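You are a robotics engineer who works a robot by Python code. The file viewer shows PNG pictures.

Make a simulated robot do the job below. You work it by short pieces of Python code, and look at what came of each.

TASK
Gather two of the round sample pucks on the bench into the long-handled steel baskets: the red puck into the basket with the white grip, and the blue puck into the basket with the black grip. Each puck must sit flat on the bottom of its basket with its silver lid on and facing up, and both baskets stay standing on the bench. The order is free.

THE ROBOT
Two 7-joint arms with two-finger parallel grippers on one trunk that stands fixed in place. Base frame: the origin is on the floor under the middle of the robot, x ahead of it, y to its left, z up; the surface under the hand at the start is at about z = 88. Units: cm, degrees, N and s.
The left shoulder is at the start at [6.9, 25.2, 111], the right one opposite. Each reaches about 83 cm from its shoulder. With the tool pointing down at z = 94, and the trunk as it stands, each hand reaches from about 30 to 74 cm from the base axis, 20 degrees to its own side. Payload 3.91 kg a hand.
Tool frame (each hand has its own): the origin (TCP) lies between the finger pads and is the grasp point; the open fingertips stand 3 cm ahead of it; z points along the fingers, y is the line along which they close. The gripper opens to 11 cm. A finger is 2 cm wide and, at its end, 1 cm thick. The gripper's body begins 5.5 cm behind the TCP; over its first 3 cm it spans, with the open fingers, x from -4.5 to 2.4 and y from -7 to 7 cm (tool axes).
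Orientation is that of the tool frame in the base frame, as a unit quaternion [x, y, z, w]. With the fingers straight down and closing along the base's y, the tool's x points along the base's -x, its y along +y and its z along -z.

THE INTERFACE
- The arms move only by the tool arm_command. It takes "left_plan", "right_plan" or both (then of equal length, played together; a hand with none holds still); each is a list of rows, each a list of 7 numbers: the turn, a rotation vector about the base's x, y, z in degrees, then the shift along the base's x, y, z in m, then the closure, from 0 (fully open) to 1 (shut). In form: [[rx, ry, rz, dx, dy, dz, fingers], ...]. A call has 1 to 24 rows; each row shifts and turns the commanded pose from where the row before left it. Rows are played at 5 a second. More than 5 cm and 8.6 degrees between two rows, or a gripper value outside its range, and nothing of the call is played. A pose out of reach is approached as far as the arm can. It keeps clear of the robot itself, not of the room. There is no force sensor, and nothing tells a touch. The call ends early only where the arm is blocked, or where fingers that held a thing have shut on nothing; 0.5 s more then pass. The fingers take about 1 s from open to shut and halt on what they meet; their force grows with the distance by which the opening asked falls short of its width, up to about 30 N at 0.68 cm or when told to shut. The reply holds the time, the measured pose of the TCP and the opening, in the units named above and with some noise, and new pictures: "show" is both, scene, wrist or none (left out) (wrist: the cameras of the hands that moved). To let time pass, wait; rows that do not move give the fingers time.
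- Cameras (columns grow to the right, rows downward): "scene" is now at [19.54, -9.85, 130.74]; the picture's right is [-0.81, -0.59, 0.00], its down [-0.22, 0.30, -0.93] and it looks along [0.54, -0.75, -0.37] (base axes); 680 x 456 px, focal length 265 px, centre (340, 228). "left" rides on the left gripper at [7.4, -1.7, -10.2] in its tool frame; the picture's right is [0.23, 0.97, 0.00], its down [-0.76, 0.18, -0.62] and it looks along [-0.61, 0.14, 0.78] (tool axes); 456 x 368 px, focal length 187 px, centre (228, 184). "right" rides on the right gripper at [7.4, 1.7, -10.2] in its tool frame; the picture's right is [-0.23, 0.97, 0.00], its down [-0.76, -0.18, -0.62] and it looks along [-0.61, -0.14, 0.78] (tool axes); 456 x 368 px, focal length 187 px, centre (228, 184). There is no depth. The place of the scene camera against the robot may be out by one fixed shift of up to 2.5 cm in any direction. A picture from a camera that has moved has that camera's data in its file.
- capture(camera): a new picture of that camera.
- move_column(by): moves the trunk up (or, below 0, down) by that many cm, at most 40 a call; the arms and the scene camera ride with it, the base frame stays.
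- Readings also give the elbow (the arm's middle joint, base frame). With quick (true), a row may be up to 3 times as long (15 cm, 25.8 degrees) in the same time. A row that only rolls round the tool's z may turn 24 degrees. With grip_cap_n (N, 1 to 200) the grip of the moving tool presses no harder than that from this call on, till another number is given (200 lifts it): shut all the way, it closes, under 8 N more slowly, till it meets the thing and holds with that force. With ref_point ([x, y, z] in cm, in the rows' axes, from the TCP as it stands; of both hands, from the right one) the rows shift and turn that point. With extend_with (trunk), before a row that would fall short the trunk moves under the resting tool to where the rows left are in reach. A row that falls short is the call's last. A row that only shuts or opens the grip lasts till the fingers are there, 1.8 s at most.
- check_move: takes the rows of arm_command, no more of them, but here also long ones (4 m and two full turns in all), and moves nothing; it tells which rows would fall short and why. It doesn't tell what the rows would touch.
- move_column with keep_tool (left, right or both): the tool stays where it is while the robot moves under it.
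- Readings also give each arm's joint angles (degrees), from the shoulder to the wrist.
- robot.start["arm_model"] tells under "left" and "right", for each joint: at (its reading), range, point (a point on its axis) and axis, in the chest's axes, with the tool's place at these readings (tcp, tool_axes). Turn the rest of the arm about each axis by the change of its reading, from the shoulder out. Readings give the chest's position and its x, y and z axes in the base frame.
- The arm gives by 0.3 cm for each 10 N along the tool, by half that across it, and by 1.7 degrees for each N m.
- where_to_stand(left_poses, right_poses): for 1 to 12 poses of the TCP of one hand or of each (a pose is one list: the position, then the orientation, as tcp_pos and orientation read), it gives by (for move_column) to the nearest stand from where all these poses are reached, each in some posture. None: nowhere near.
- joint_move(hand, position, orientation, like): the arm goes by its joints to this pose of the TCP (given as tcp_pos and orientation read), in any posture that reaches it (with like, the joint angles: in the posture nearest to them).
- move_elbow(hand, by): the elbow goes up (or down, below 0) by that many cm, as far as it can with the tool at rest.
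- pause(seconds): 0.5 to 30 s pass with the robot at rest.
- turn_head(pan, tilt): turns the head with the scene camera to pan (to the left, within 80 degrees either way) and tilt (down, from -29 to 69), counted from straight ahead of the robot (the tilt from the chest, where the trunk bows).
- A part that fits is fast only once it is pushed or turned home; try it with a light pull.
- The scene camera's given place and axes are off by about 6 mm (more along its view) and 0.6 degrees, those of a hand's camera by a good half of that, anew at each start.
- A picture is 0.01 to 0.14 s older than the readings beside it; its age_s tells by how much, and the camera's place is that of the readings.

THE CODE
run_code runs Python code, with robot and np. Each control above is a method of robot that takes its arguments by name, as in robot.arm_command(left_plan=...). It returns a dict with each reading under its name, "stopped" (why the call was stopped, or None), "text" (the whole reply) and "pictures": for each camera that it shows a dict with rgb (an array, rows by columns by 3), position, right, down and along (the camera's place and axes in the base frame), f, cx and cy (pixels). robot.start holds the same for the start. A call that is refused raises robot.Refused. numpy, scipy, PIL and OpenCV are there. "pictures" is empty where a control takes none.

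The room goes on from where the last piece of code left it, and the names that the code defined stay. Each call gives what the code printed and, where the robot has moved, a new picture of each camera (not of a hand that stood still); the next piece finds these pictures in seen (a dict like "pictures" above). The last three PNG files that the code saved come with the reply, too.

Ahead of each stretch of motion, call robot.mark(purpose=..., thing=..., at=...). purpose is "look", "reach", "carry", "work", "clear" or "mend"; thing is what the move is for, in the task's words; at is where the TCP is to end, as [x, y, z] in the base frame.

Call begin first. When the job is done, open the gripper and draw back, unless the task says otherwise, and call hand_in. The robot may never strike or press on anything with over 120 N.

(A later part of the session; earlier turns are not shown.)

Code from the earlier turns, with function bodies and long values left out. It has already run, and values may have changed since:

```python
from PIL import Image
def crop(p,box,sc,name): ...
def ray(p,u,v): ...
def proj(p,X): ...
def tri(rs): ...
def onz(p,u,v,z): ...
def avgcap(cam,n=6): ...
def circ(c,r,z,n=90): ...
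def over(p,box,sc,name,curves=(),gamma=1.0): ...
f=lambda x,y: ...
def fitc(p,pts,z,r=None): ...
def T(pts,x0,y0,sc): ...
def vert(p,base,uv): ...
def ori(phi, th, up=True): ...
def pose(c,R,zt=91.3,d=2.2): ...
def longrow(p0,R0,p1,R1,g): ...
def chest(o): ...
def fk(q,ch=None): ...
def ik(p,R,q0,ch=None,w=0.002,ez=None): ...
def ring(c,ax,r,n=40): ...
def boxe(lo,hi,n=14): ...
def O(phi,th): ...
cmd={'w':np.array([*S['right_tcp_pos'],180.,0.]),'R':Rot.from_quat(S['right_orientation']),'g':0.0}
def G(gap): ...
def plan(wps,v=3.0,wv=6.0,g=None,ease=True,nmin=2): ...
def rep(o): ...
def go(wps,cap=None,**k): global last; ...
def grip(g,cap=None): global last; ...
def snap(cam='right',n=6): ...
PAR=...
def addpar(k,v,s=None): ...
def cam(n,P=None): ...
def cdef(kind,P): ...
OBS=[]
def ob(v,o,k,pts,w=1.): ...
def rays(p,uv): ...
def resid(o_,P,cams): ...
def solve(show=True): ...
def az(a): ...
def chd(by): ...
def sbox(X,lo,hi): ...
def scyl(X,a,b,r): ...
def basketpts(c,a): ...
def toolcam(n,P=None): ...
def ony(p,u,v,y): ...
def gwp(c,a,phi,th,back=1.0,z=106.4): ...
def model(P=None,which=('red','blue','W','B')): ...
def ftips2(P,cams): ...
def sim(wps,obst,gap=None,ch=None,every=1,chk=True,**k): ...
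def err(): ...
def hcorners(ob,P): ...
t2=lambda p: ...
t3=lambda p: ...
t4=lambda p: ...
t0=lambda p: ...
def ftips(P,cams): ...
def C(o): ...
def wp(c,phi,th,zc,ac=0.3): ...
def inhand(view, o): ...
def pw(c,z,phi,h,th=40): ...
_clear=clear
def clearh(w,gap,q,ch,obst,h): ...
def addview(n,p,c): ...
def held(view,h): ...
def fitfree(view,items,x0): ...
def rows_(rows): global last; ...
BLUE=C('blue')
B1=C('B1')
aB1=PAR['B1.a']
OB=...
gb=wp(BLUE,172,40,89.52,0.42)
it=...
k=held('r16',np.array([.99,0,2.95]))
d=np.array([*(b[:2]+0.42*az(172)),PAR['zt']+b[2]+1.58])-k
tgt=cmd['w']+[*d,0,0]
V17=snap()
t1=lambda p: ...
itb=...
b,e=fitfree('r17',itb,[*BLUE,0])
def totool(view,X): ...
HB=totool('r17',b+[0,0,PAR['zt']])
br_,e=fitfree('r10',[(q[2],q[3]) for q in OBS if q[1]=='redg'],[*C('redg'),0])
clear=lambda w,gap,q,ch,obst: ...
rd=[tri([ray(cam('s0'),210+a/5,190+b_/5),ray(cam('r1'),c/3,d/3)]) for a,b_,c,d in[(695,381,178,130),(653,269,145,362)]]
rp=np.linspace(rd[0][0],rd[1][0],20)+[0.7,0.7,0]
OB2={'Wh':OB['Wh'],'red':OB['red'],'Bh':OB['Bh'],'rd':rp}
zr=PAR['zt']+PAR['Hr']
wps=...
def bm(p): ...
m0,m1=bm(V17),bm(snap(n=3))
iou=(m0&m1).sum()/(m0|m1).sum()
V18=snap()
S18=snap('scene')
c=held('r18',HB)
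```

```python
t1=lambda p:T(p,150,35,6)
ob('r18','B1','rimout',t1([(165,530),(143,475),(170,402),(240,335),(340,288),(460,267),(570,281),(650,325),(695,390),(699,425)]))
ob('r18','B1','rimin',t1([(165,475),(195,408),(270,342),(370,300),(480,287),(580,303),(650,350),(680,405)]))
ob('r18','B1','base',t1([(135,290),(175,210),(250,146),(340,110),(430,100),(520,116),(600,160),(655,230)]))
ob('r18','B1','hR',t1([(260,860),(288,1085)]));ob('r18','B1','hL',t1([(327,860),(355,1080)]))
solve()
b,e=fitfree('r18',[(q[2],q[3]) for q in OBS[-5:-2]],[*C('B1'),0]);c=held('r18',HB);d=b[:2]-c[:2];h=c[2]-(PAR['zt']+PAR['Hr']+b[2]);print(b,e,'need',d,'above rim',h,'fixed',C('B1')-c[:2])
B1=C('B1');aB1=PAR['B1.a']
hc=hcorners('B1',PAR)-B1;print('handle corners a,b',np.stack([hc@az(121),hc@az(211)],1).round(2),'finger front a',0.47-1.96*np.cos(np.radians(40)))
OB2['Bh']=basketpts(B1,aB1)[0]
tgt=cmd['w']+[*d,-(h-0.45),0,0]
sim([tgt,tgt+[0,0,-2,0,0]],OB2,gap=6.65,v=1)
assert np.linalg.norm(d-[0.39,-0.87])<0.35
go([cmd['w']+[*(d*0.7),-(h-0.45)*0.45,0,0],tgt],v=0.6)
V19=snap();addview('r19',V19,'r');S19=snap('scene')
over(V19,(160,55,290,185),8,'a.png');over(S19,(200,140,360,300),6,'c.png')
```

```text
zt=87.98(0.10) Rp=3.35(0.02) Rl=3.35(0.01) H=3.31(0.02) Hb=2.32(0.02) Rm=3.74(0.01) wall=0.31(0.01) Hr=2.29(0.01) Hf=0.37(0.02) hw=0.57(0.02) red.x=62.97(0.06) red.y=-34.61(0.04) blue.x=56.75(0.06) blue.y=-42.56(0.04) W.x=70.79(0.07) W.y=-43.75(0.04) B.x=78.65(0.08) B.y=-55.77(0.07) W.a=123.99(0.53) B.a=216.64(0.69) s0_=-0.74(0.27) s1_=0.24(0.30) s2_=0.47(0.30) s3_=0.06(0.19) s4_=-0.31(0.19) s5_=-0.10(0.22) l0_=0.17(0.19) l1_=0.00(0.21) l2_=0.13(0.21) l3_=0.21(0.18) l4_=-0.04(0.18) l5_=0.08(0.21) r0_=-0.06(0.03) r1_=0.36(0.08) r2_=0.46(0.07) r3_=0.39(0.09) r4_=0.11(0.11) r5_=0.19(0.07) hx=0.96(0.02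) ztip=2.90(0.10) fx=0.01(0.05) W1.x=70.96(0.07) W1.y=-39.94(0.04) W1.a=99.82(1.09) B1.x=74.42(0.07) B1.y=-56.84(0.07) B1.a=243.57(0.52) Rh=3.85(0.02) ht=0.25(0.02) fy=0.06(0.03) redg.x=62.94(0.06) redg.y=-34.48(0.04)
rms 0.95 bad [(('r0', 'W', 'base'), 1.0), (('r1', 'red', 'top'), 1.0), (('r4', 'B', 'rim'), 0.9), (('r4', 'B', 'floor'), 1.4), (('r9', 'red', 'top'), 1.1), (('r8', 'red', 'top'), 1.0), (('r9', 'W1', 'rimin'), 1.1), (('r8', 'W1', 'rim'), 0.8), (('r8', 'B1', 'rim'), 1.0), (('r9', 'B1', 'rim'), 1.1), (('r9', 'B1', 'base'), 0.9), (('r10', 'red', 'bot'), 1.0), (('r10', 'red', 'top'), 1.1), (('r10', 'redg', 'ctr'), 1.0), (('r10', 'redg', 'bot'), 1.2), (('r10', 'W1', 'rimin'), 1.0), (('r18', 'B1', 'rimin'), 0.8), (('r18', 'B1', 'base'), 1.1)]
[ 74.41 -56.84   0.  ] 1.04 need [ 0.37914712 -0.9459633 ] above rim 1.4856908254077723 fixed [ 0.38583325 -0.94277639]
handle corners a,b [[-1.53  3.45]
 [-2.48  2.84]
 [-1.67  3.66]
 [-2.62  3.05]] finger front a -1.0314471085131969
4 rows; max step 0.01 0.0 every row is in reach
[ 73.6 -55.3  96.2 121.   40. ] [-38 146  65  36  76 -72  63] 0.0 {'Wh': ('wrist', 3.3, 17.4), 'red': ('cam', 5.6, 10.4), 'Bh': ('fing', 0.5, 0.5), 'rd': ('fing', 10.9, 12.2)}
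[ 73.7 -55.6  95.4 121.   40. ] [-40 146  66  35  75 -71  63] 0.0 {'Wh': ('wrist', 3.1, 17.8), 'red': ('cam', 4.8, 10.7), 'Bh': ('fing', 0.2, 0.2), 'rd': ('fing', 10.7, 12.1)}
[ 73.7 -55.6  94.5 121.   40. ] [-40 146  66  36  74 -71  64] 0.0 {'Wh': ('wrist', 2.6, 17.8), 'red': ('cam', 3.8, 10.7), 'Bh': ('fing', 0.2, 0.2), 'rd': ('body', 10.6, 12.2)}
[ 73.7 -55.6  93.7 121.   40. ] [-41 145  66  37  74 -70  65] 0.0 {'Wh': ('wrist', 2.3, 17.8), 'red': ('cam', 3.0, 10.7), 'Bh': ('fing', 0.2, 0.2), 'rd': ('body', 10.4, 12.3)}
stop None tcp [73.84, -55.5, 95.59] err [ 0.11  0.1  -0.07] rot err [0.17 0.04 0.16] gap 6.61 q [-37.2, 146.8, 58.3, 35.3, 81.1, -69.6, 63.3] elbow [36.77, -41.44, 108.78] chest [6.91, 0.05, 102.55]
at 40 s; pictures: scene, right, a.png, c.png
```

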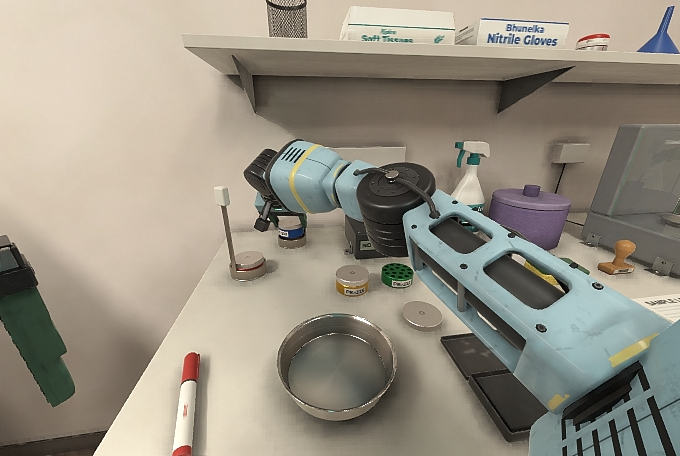

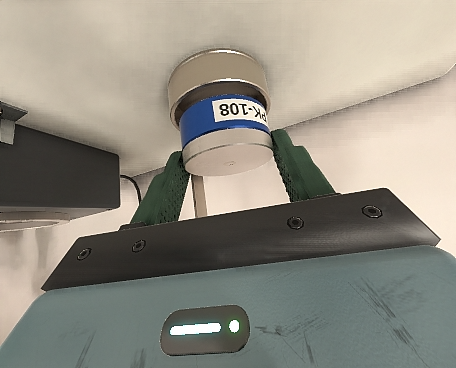

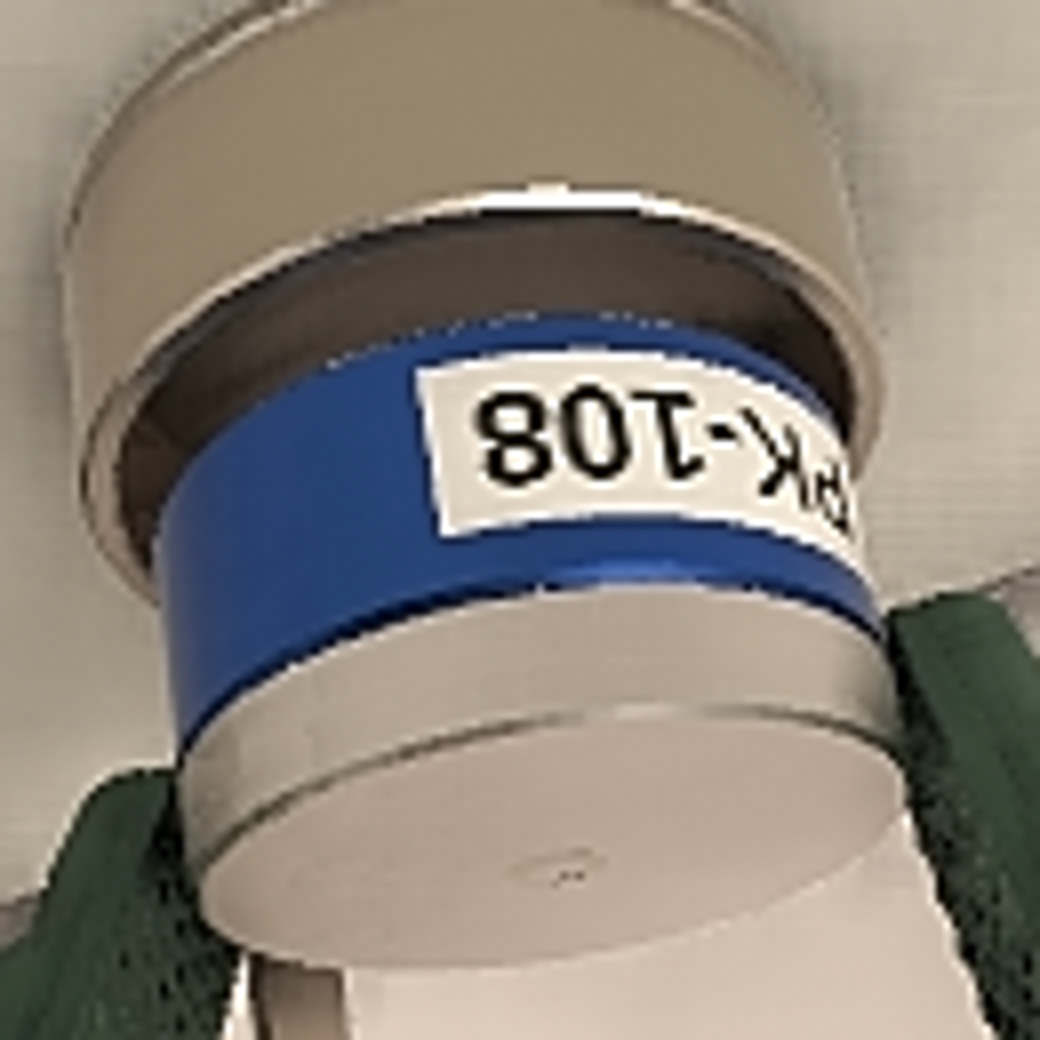

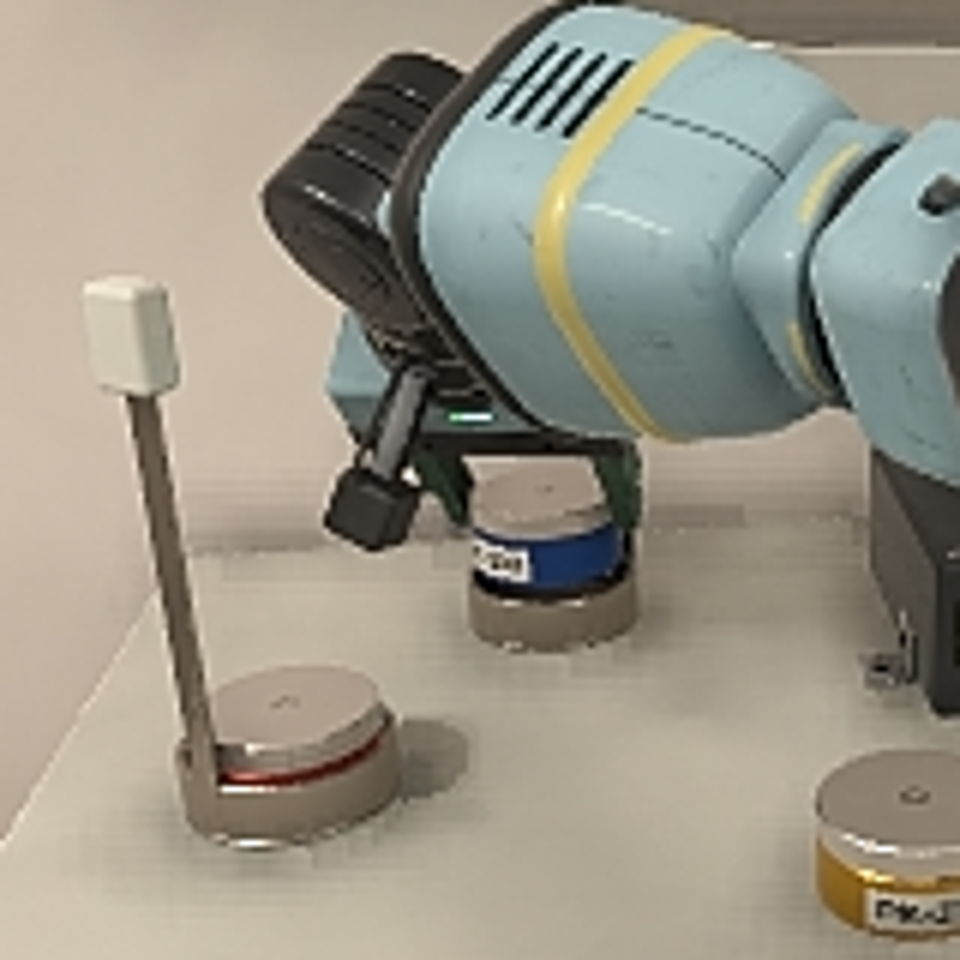

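```python
t1=lambda p:T(p,160,55,8)
it=[('rimout',t1([(140,595),(95,540),(80,480),(110,385),(200,305),(320,240),(440,202),(560,185),(690,197),(800,252),(865,325),(886,400),(865,465)])),('rimin',t1([(145,565),(118,490),(140,405),(220,322),(340,258),(480,222),(600,217),(720,240),(810,305),(853,385)])),('base',t1([(65,250),(105,145),(190,55),(270,5),(730,10),(800,85)]))]
b,e=fitfree('r19',it,[*C('B1'),0]);c=held('r19',HB);d=b[:2]-c[:2];h=c[2]-(PAR['zt']+PAR['Hr']+b[2]);print(b,e,c,'need',d,'a,b',d@az(121),d@az(211),'above rim',h)
print(fitfree('r19',it[:1],[*C('B1'),0]),fitfree('r19',it[1:2],[*C('B1'),0]))
P=dict(PAR);P.update({'B1.x':b[0],'B1.y':b[1],'B1.z':b[2]})
over(cam('r19'),(150,35,310,225),6,'a.png',model(P,which=('B1',))+[circ(c,3.36,c[2]),circ(c,3.32,c[2]+3.32)])
```

```text
[ 7.448e+01 -5.691e+01  1.000e-02] 1.08 [ 74.49688127 -56.88416647  90.92436492] need [-0.01688127 -0.02583353] a,b -0.013449160773896303 0.02777531969418476 above rim 0.6488870370467907
(array([ 7.446e+01, -5.687e+01,  5.000e-02]), np.float64(1.02)) (array([ 7.445e+01, -5.683e+01,  5.000e-02]), np.float64(0.61))
at 40 s; pictures: a.png
```

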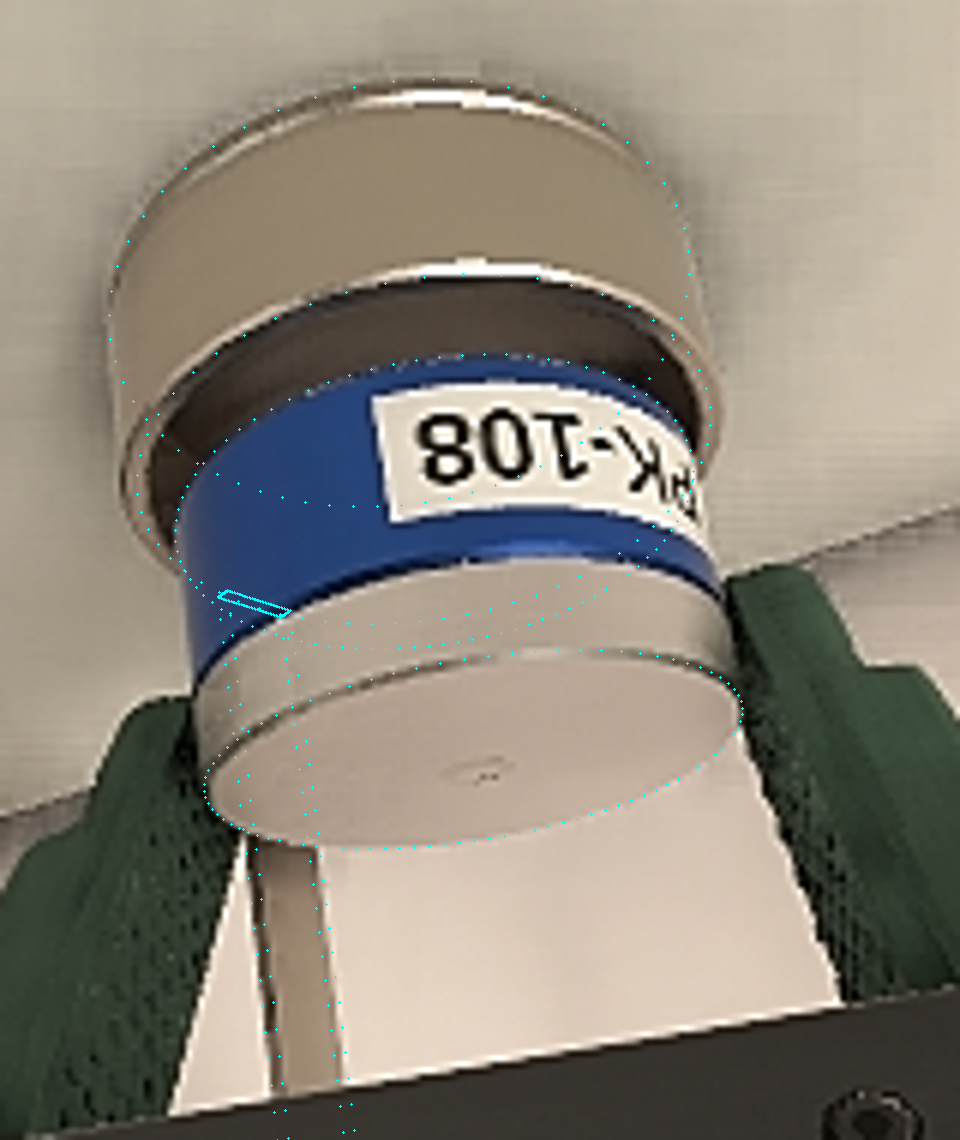

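```python
go([cmd['w']+[-0.02,0.0,-(0.63+1.57),0,0]],v=0.5)
V20=snap();addview('r20',V20,'r');S20=snap('scene')
over(V20,(160,60,300,190),8,'a.png');over(S20,(200,140,360,300),6,'c.png')
```

```text
stop None tcp [73.7, -55.42, 93.3] err [-0.01  0.18 -0.16] rot err [0.13 0.06 0.26] gap 6.61 q [-38.5, 145.8, 57.6, 37.9, 80.4, -67.9, 66.1] elbow [36.77, -41.99, 108.03] chest [6.91, 0.06, 102.55]
at 42 s; pictures: scene, right, a.png, c.png
```

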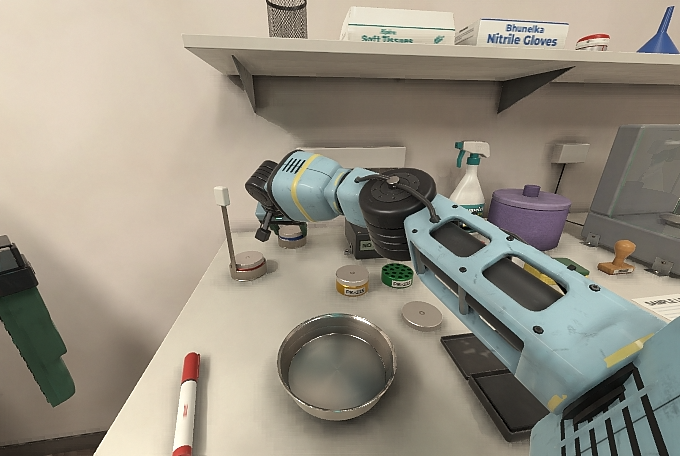

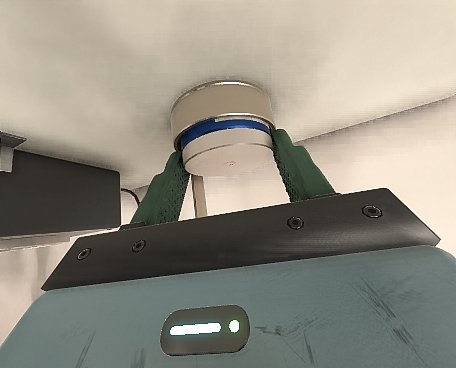

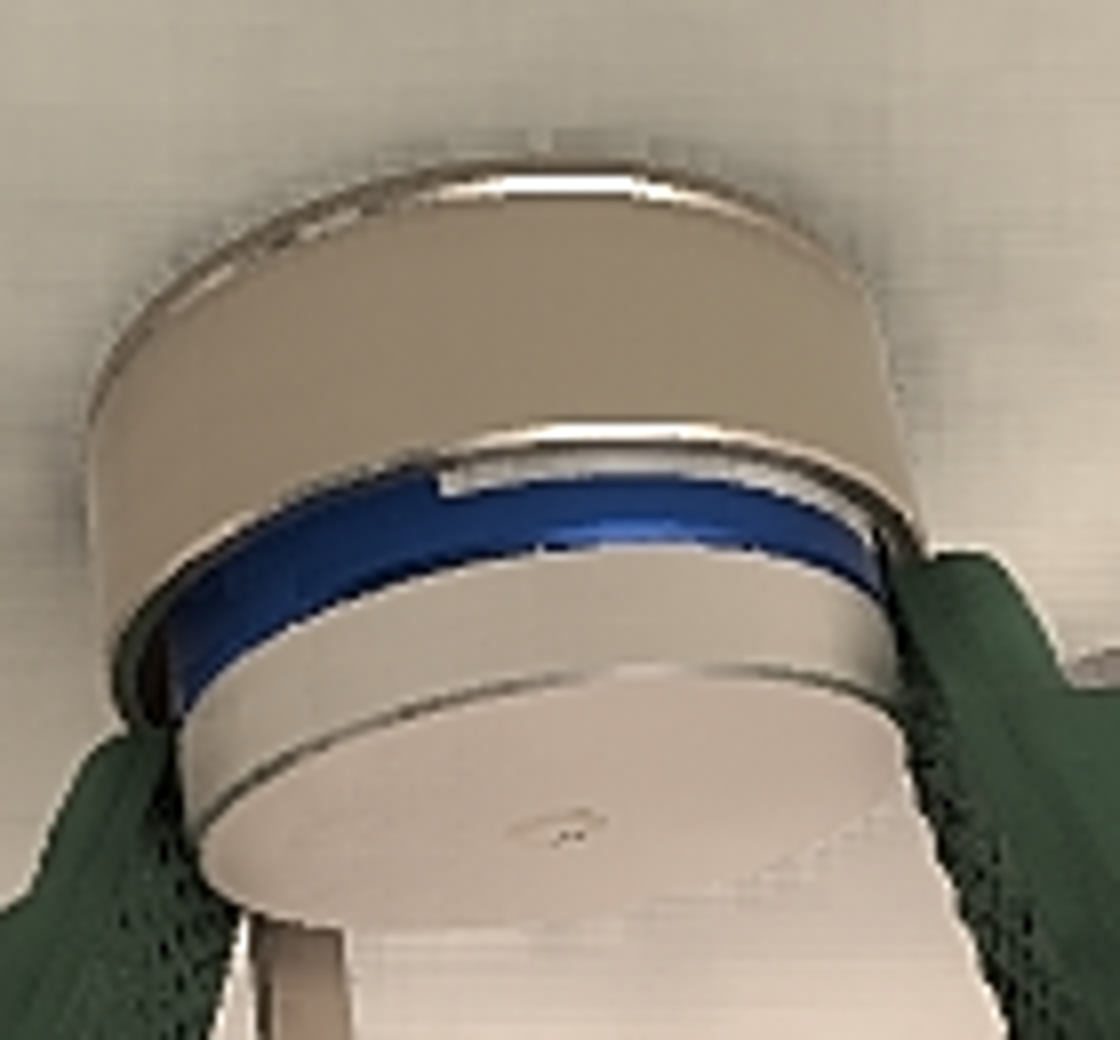

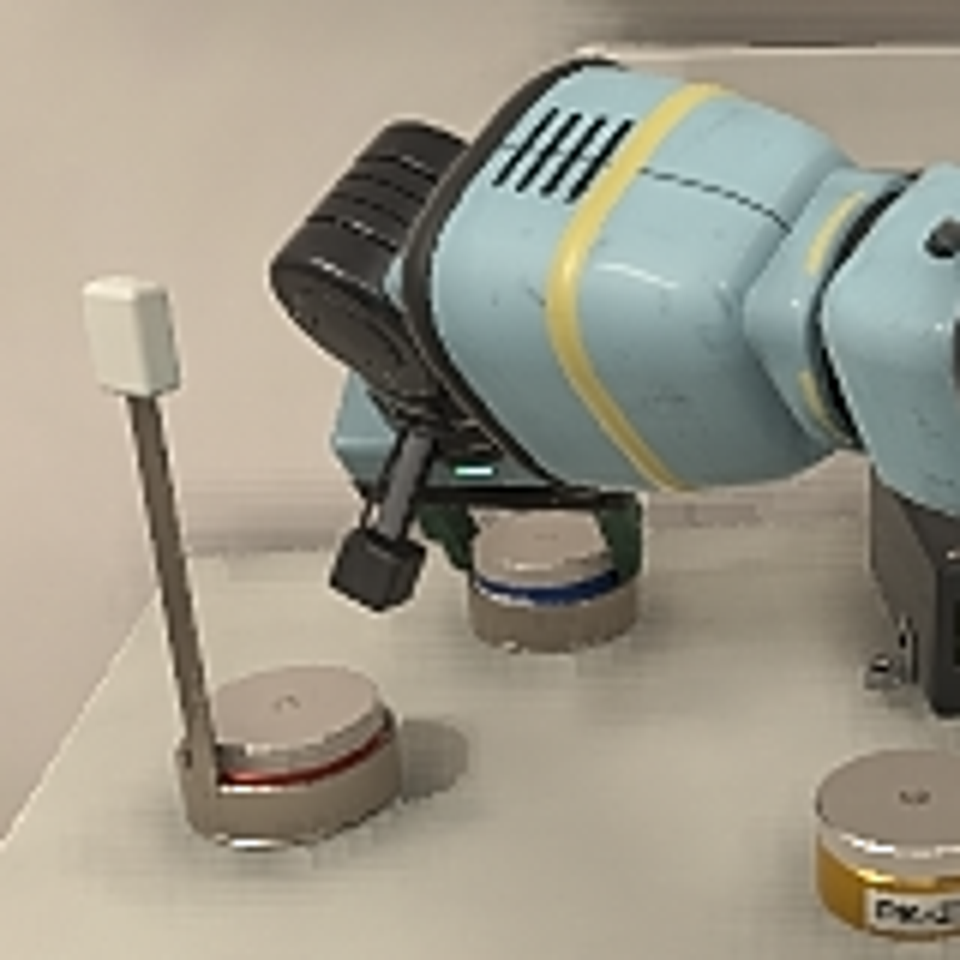

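```python
robot.mark(purpose='clear',thing='blue puck',at=[58,-49,105])
grip(G(7.9))
V21=snap();addview('r21',V21,'r');over(V21,(160,60,300,190),8,'a.png')
clear=_clear
OB3=dict(OB2);OB3['blue']=circ(B1,3.35,91.7)
wps=[cmd['w']+[*(1.6*az(130)),3.0,1,0],[67,-52.5,100.5,137,38],[58,-49,105,160,34]]
sim(wps,OB3,gap=8.5,v=2.2,wv=5)
```

```text
stop None tcp [73.7, -55.32, 93.6] err [-0.01  0.28  0.14] rot err [0.13 0.06 0.26] gap 7.88 q [-38.5, 145.8, 57.6, 37.8, 80.5, -68.0, 65.9] elbow [36.77, -41.99, 108.03] chest [6.9, 0.07, 102.55]
11 rows; max step 0.025 6.0 every row is in reach
[ 73.4 -55.1  94.7 121.2  40. ] [-37 145  57  40  80 -69  66] 0.0 {'Wh': ('wrist', 2.2), 'red': ('cam', 4.0), 'Bh': ('fing', 1.1), 'rd': ('fing', 9.9), 'blue': ('fing', 0.9)}
[ 72.9 -54.5  96.1 121.8  40. ] [-34 144  57  44  80 -71  67] 0.0 {'Wh': ('wrist', 2.4), 'red': ('cam', 5.5), 'Bh': ('fing', 1.8), 'rd': ('fing', 10.0), 'blue': ('fing', 1.9)}
[ 71.8 -53.9  97.5 123.7  39.8] [-31 141  57  50  79 -72  68] 0.0 {'Wh': ('wrist', 2.9), 'red': ('cam', 7.0), 'Bh': ('fing', 2.8), 'rd': ('fing', 9.9), 'blue': ('fing', 3.1)}
[ 70.1 -53.4  98.7 128.3  39.2] [-26 136  57  60  78 -72  67] 0.0 {'Wh': ('wrist', 5.0), 'red': ('fing', 8.9), 'Bh': ('fing', 4.2), 'rd': ('fing', 9.3), 'blue': ('fing', 4.5)}
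[ 68.  -52.8  99.9 134.3  38.4] [-22 131  57  68  78 -73  64] 0.0 {'Wh': ('body', 5.3), 'red': ('fing', 8.6), 'Bh': ('fing', 5.8), 'rd': ('fing', 8.7), 'blue': ('fing', 6.3)}
[ 66.  -52.1 101.1 139.5  37.6] [-19 126  58  75  78 -74  60] 0.0 {'Wh': ('body', 6.6), 'red': ('fing', 8.5), 'Bh': ('fing', 7.5), 'rd': ('fing', 8.3), 'blue': ('fing', 8.3)}
[ 64.1 -51.4 102.2 144.5  36.8] [-16 123  59  80  79 -75  56] 0.0 {'Wh': ('body', 7.7), 'red': ('fing', 9.0), 'Bh': ('fing', 9.2), 'rd': ('fing', 8.1), 'blue': ('fing', 10.5)}
[ 62.3 -50.7 103.1 149.2  36. ] [-13 119  60  85  81 -76  52] 0.0 {'Wh': ('body', 8.4), 'red': ('fing', 9.9), 'Bh': ('fing', 10.8), 'rd': ('fing', 8.1), 'blue': ('fing', 12.6)}
[ 60.6 -50.1 103.9 153.5  35.2] [-11 117  60  88  82 -78  49] 0.0 {'Wh': ('body', 9.1), 'red': ('fing', 10.9), 'Bh': ('fing', 12.0), 'rd': ('fing', 8.2), 'blue': ('fing', 14.5)}
[ 59.1 -49.5 104.5 157.2  34.5] [ -9 115  61  91  84 -79  45] 0.0 {'Wh': ('body', 9.9), 'red': ('fing', 12.0), 'Bh': ('fing', 13.2), 'rd': ('fing', 8.5), 'blue': ('fing', 15.9)}
[ 58. -49. 105. 160.  34.] [ -8 113  62  93  85 -80  43] 0.0 {'Wh': ('fing', 10.5), 'red': ('fing', 13.0), 'Bh': ('fing', 14.1), 'rd': ('fing', 8.9), 'blue': ('fing', 16.9)}
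at 42 s; pictures: scene, right, a.png
```

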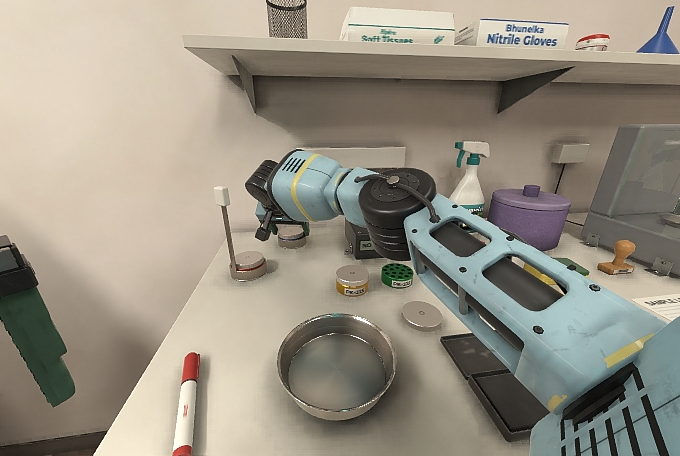

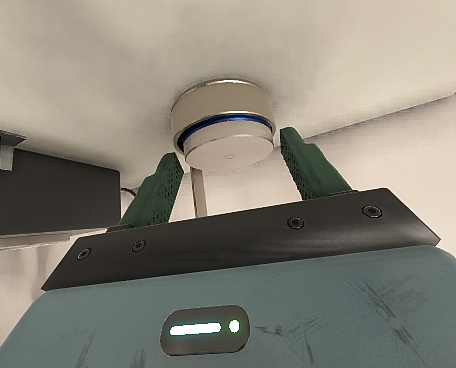

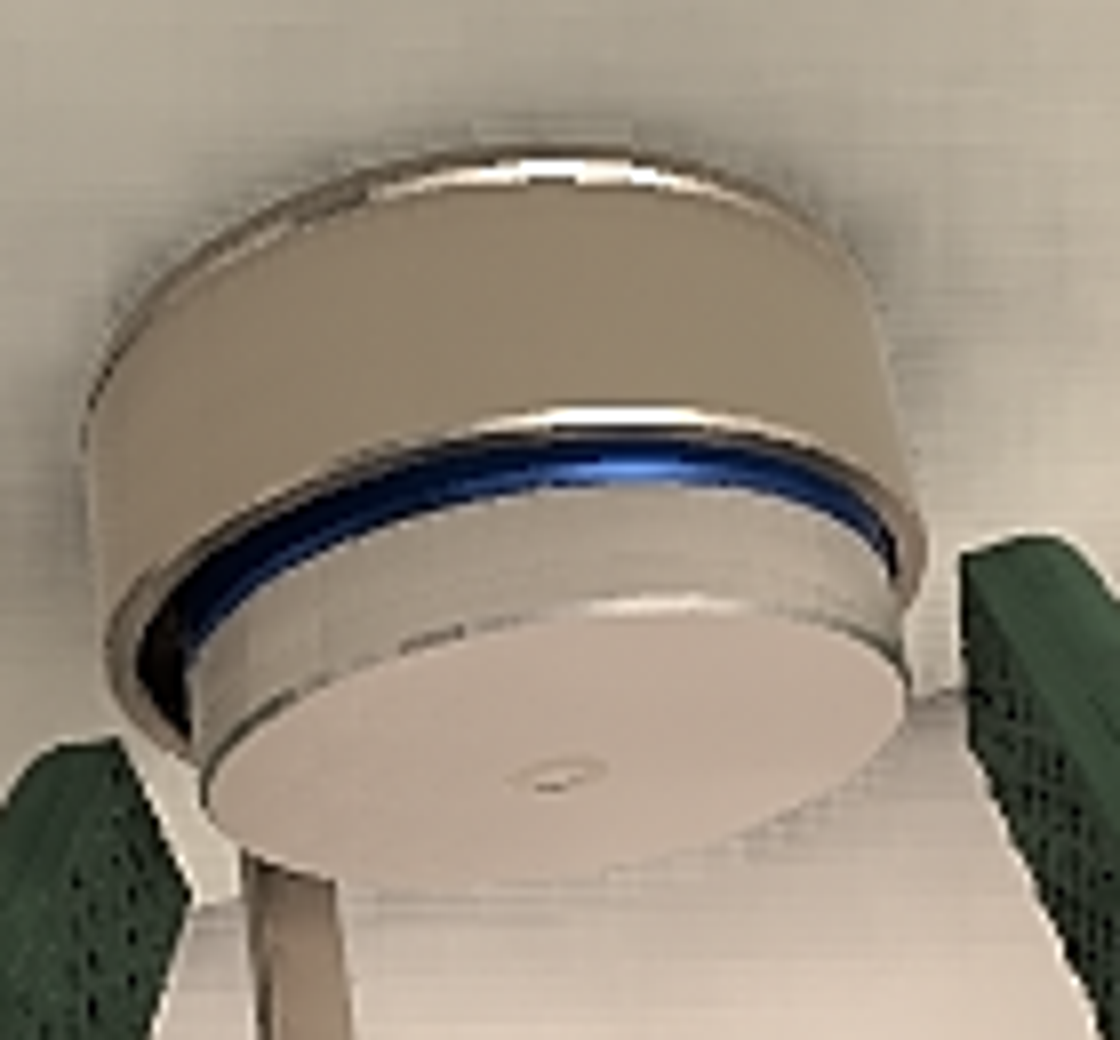

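```python
t1=lambda p:T(p,160,60,8)
pk=fitfree('r21',[('ctr',t1([(558,777)])),('top',t1([(200,795),(255,718),(400,647),(540,610),(680,597),(820,612),(910,688),(820,792),(660,862),(470,890),(290,872)])),('seam',t1([(220,625),(310,560),(450,506),(620,483),(770,496),(860,538)]))],[*B1,.3])
bk=fitfree('r21',[('rimout',t1([(160,750),(105,660),(150,565),(290,480),(450,424),(620,406),(770,422),(880,470),(927,545),(912,600)])),('base',t1([(88,400),(160,290),(300,198),(450,155),(590,147),(730,172),(840,240)]))],[*B1,0]);print(pk,bk)
rows,ws=plan(wps,v=2.2,wv=5)
for i,r in enumerate(rows):r[6]=float(cmd['g']*np.clip(1-(i-2)/5,0,1))
robot.mark(purpose='clear',thing='blue puck and basket with the black grip',at=[58,-49,105])
cmd['R']=O(*ws[-1][3:]);rows_(rows);cmd['w']=ws[-1].copy()
V22=snap();addview('r22',V22,'r');S22=snap('scene')
over(cam('r22'),(130,50,400,220),4.5,'a.png',model(which=('W1','B1')));Image.open('a.png').rotate(180).save('a.png');over(S22,(200,150,460,340),4.5,'b.png')
print('shift W',np.linalg.norm(C('W1')-C('W')),PAR['W1.a']-PAR['W.a'],'B',np.linalg.norm(C('B1')-C('B')),PAR['B1.a']-PAR['B.a'])
```

```text
(array([ 74.76, -56.89,   0.53]), np.float64(0.73)) (array([ 74.64, -56.99,   0.26]), np.float64(0.5))
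stop None tcp [58.08, -48.93, 105.08] err [0.08 0.07 0.08] rot err [0.07 0.1  0.14] gap 10.99 q [-7.6, 113.2, 61.9, 93.0, 85.3, -80.4, 42.9] elbow [20.0, -54.76, 111.82] chest [6.91, 0.07, 102.52]
shift W 3.815916114228661 -24.16581375680086 B 4.369353107780048 26.93068570112004
at 45 s; pictures: scene, right, a.png, b.png
```

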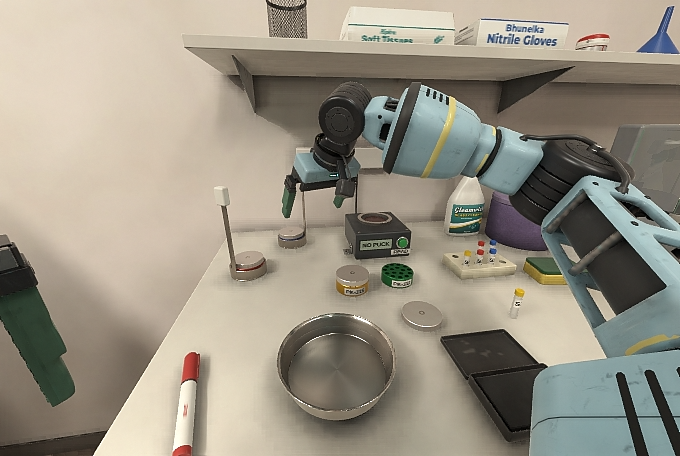

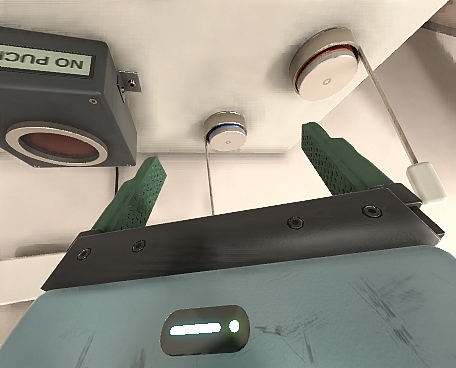

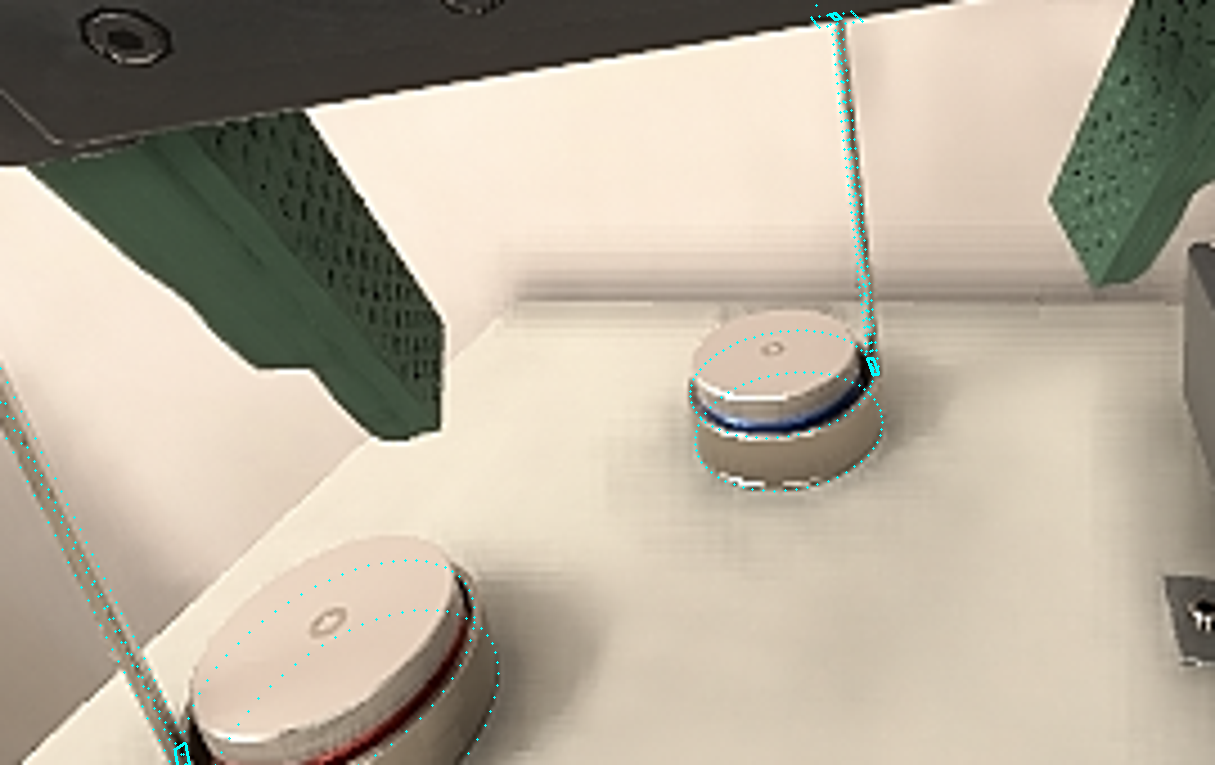

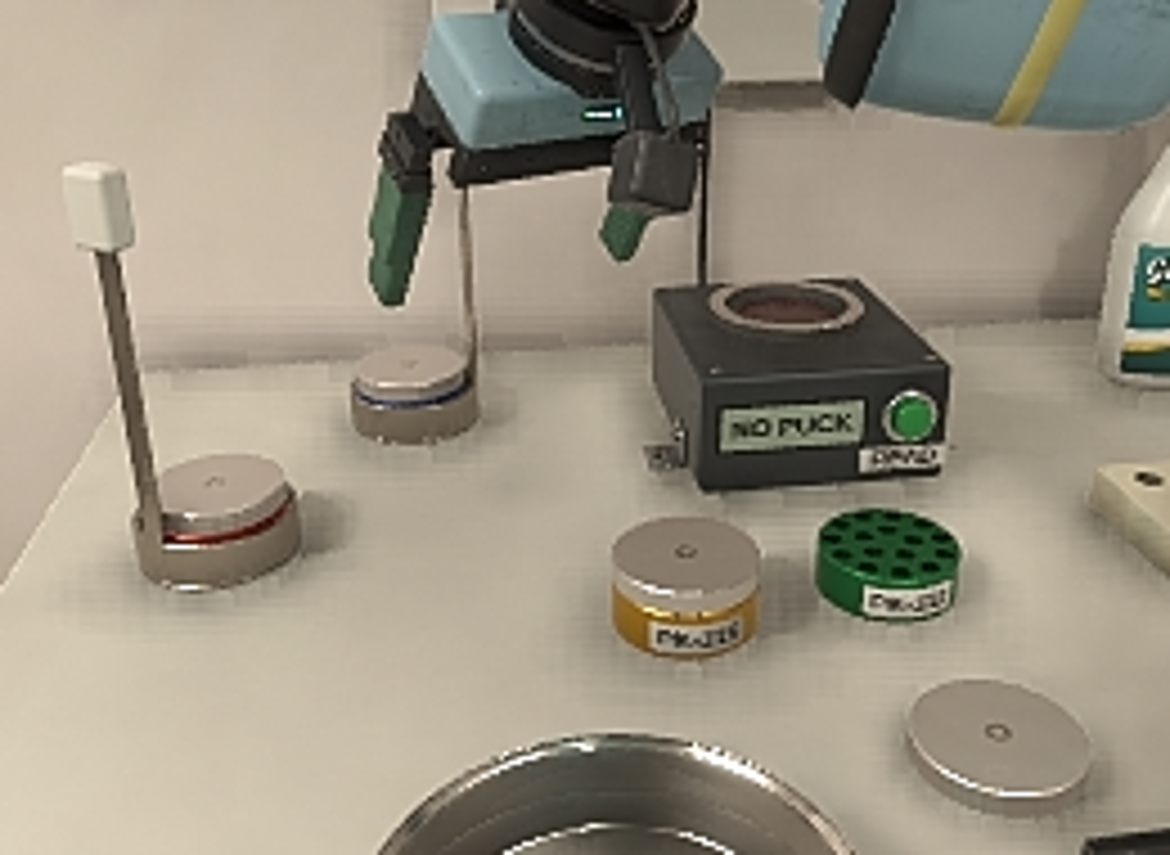

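Request:
hand_in()

```text
Handed in.
```

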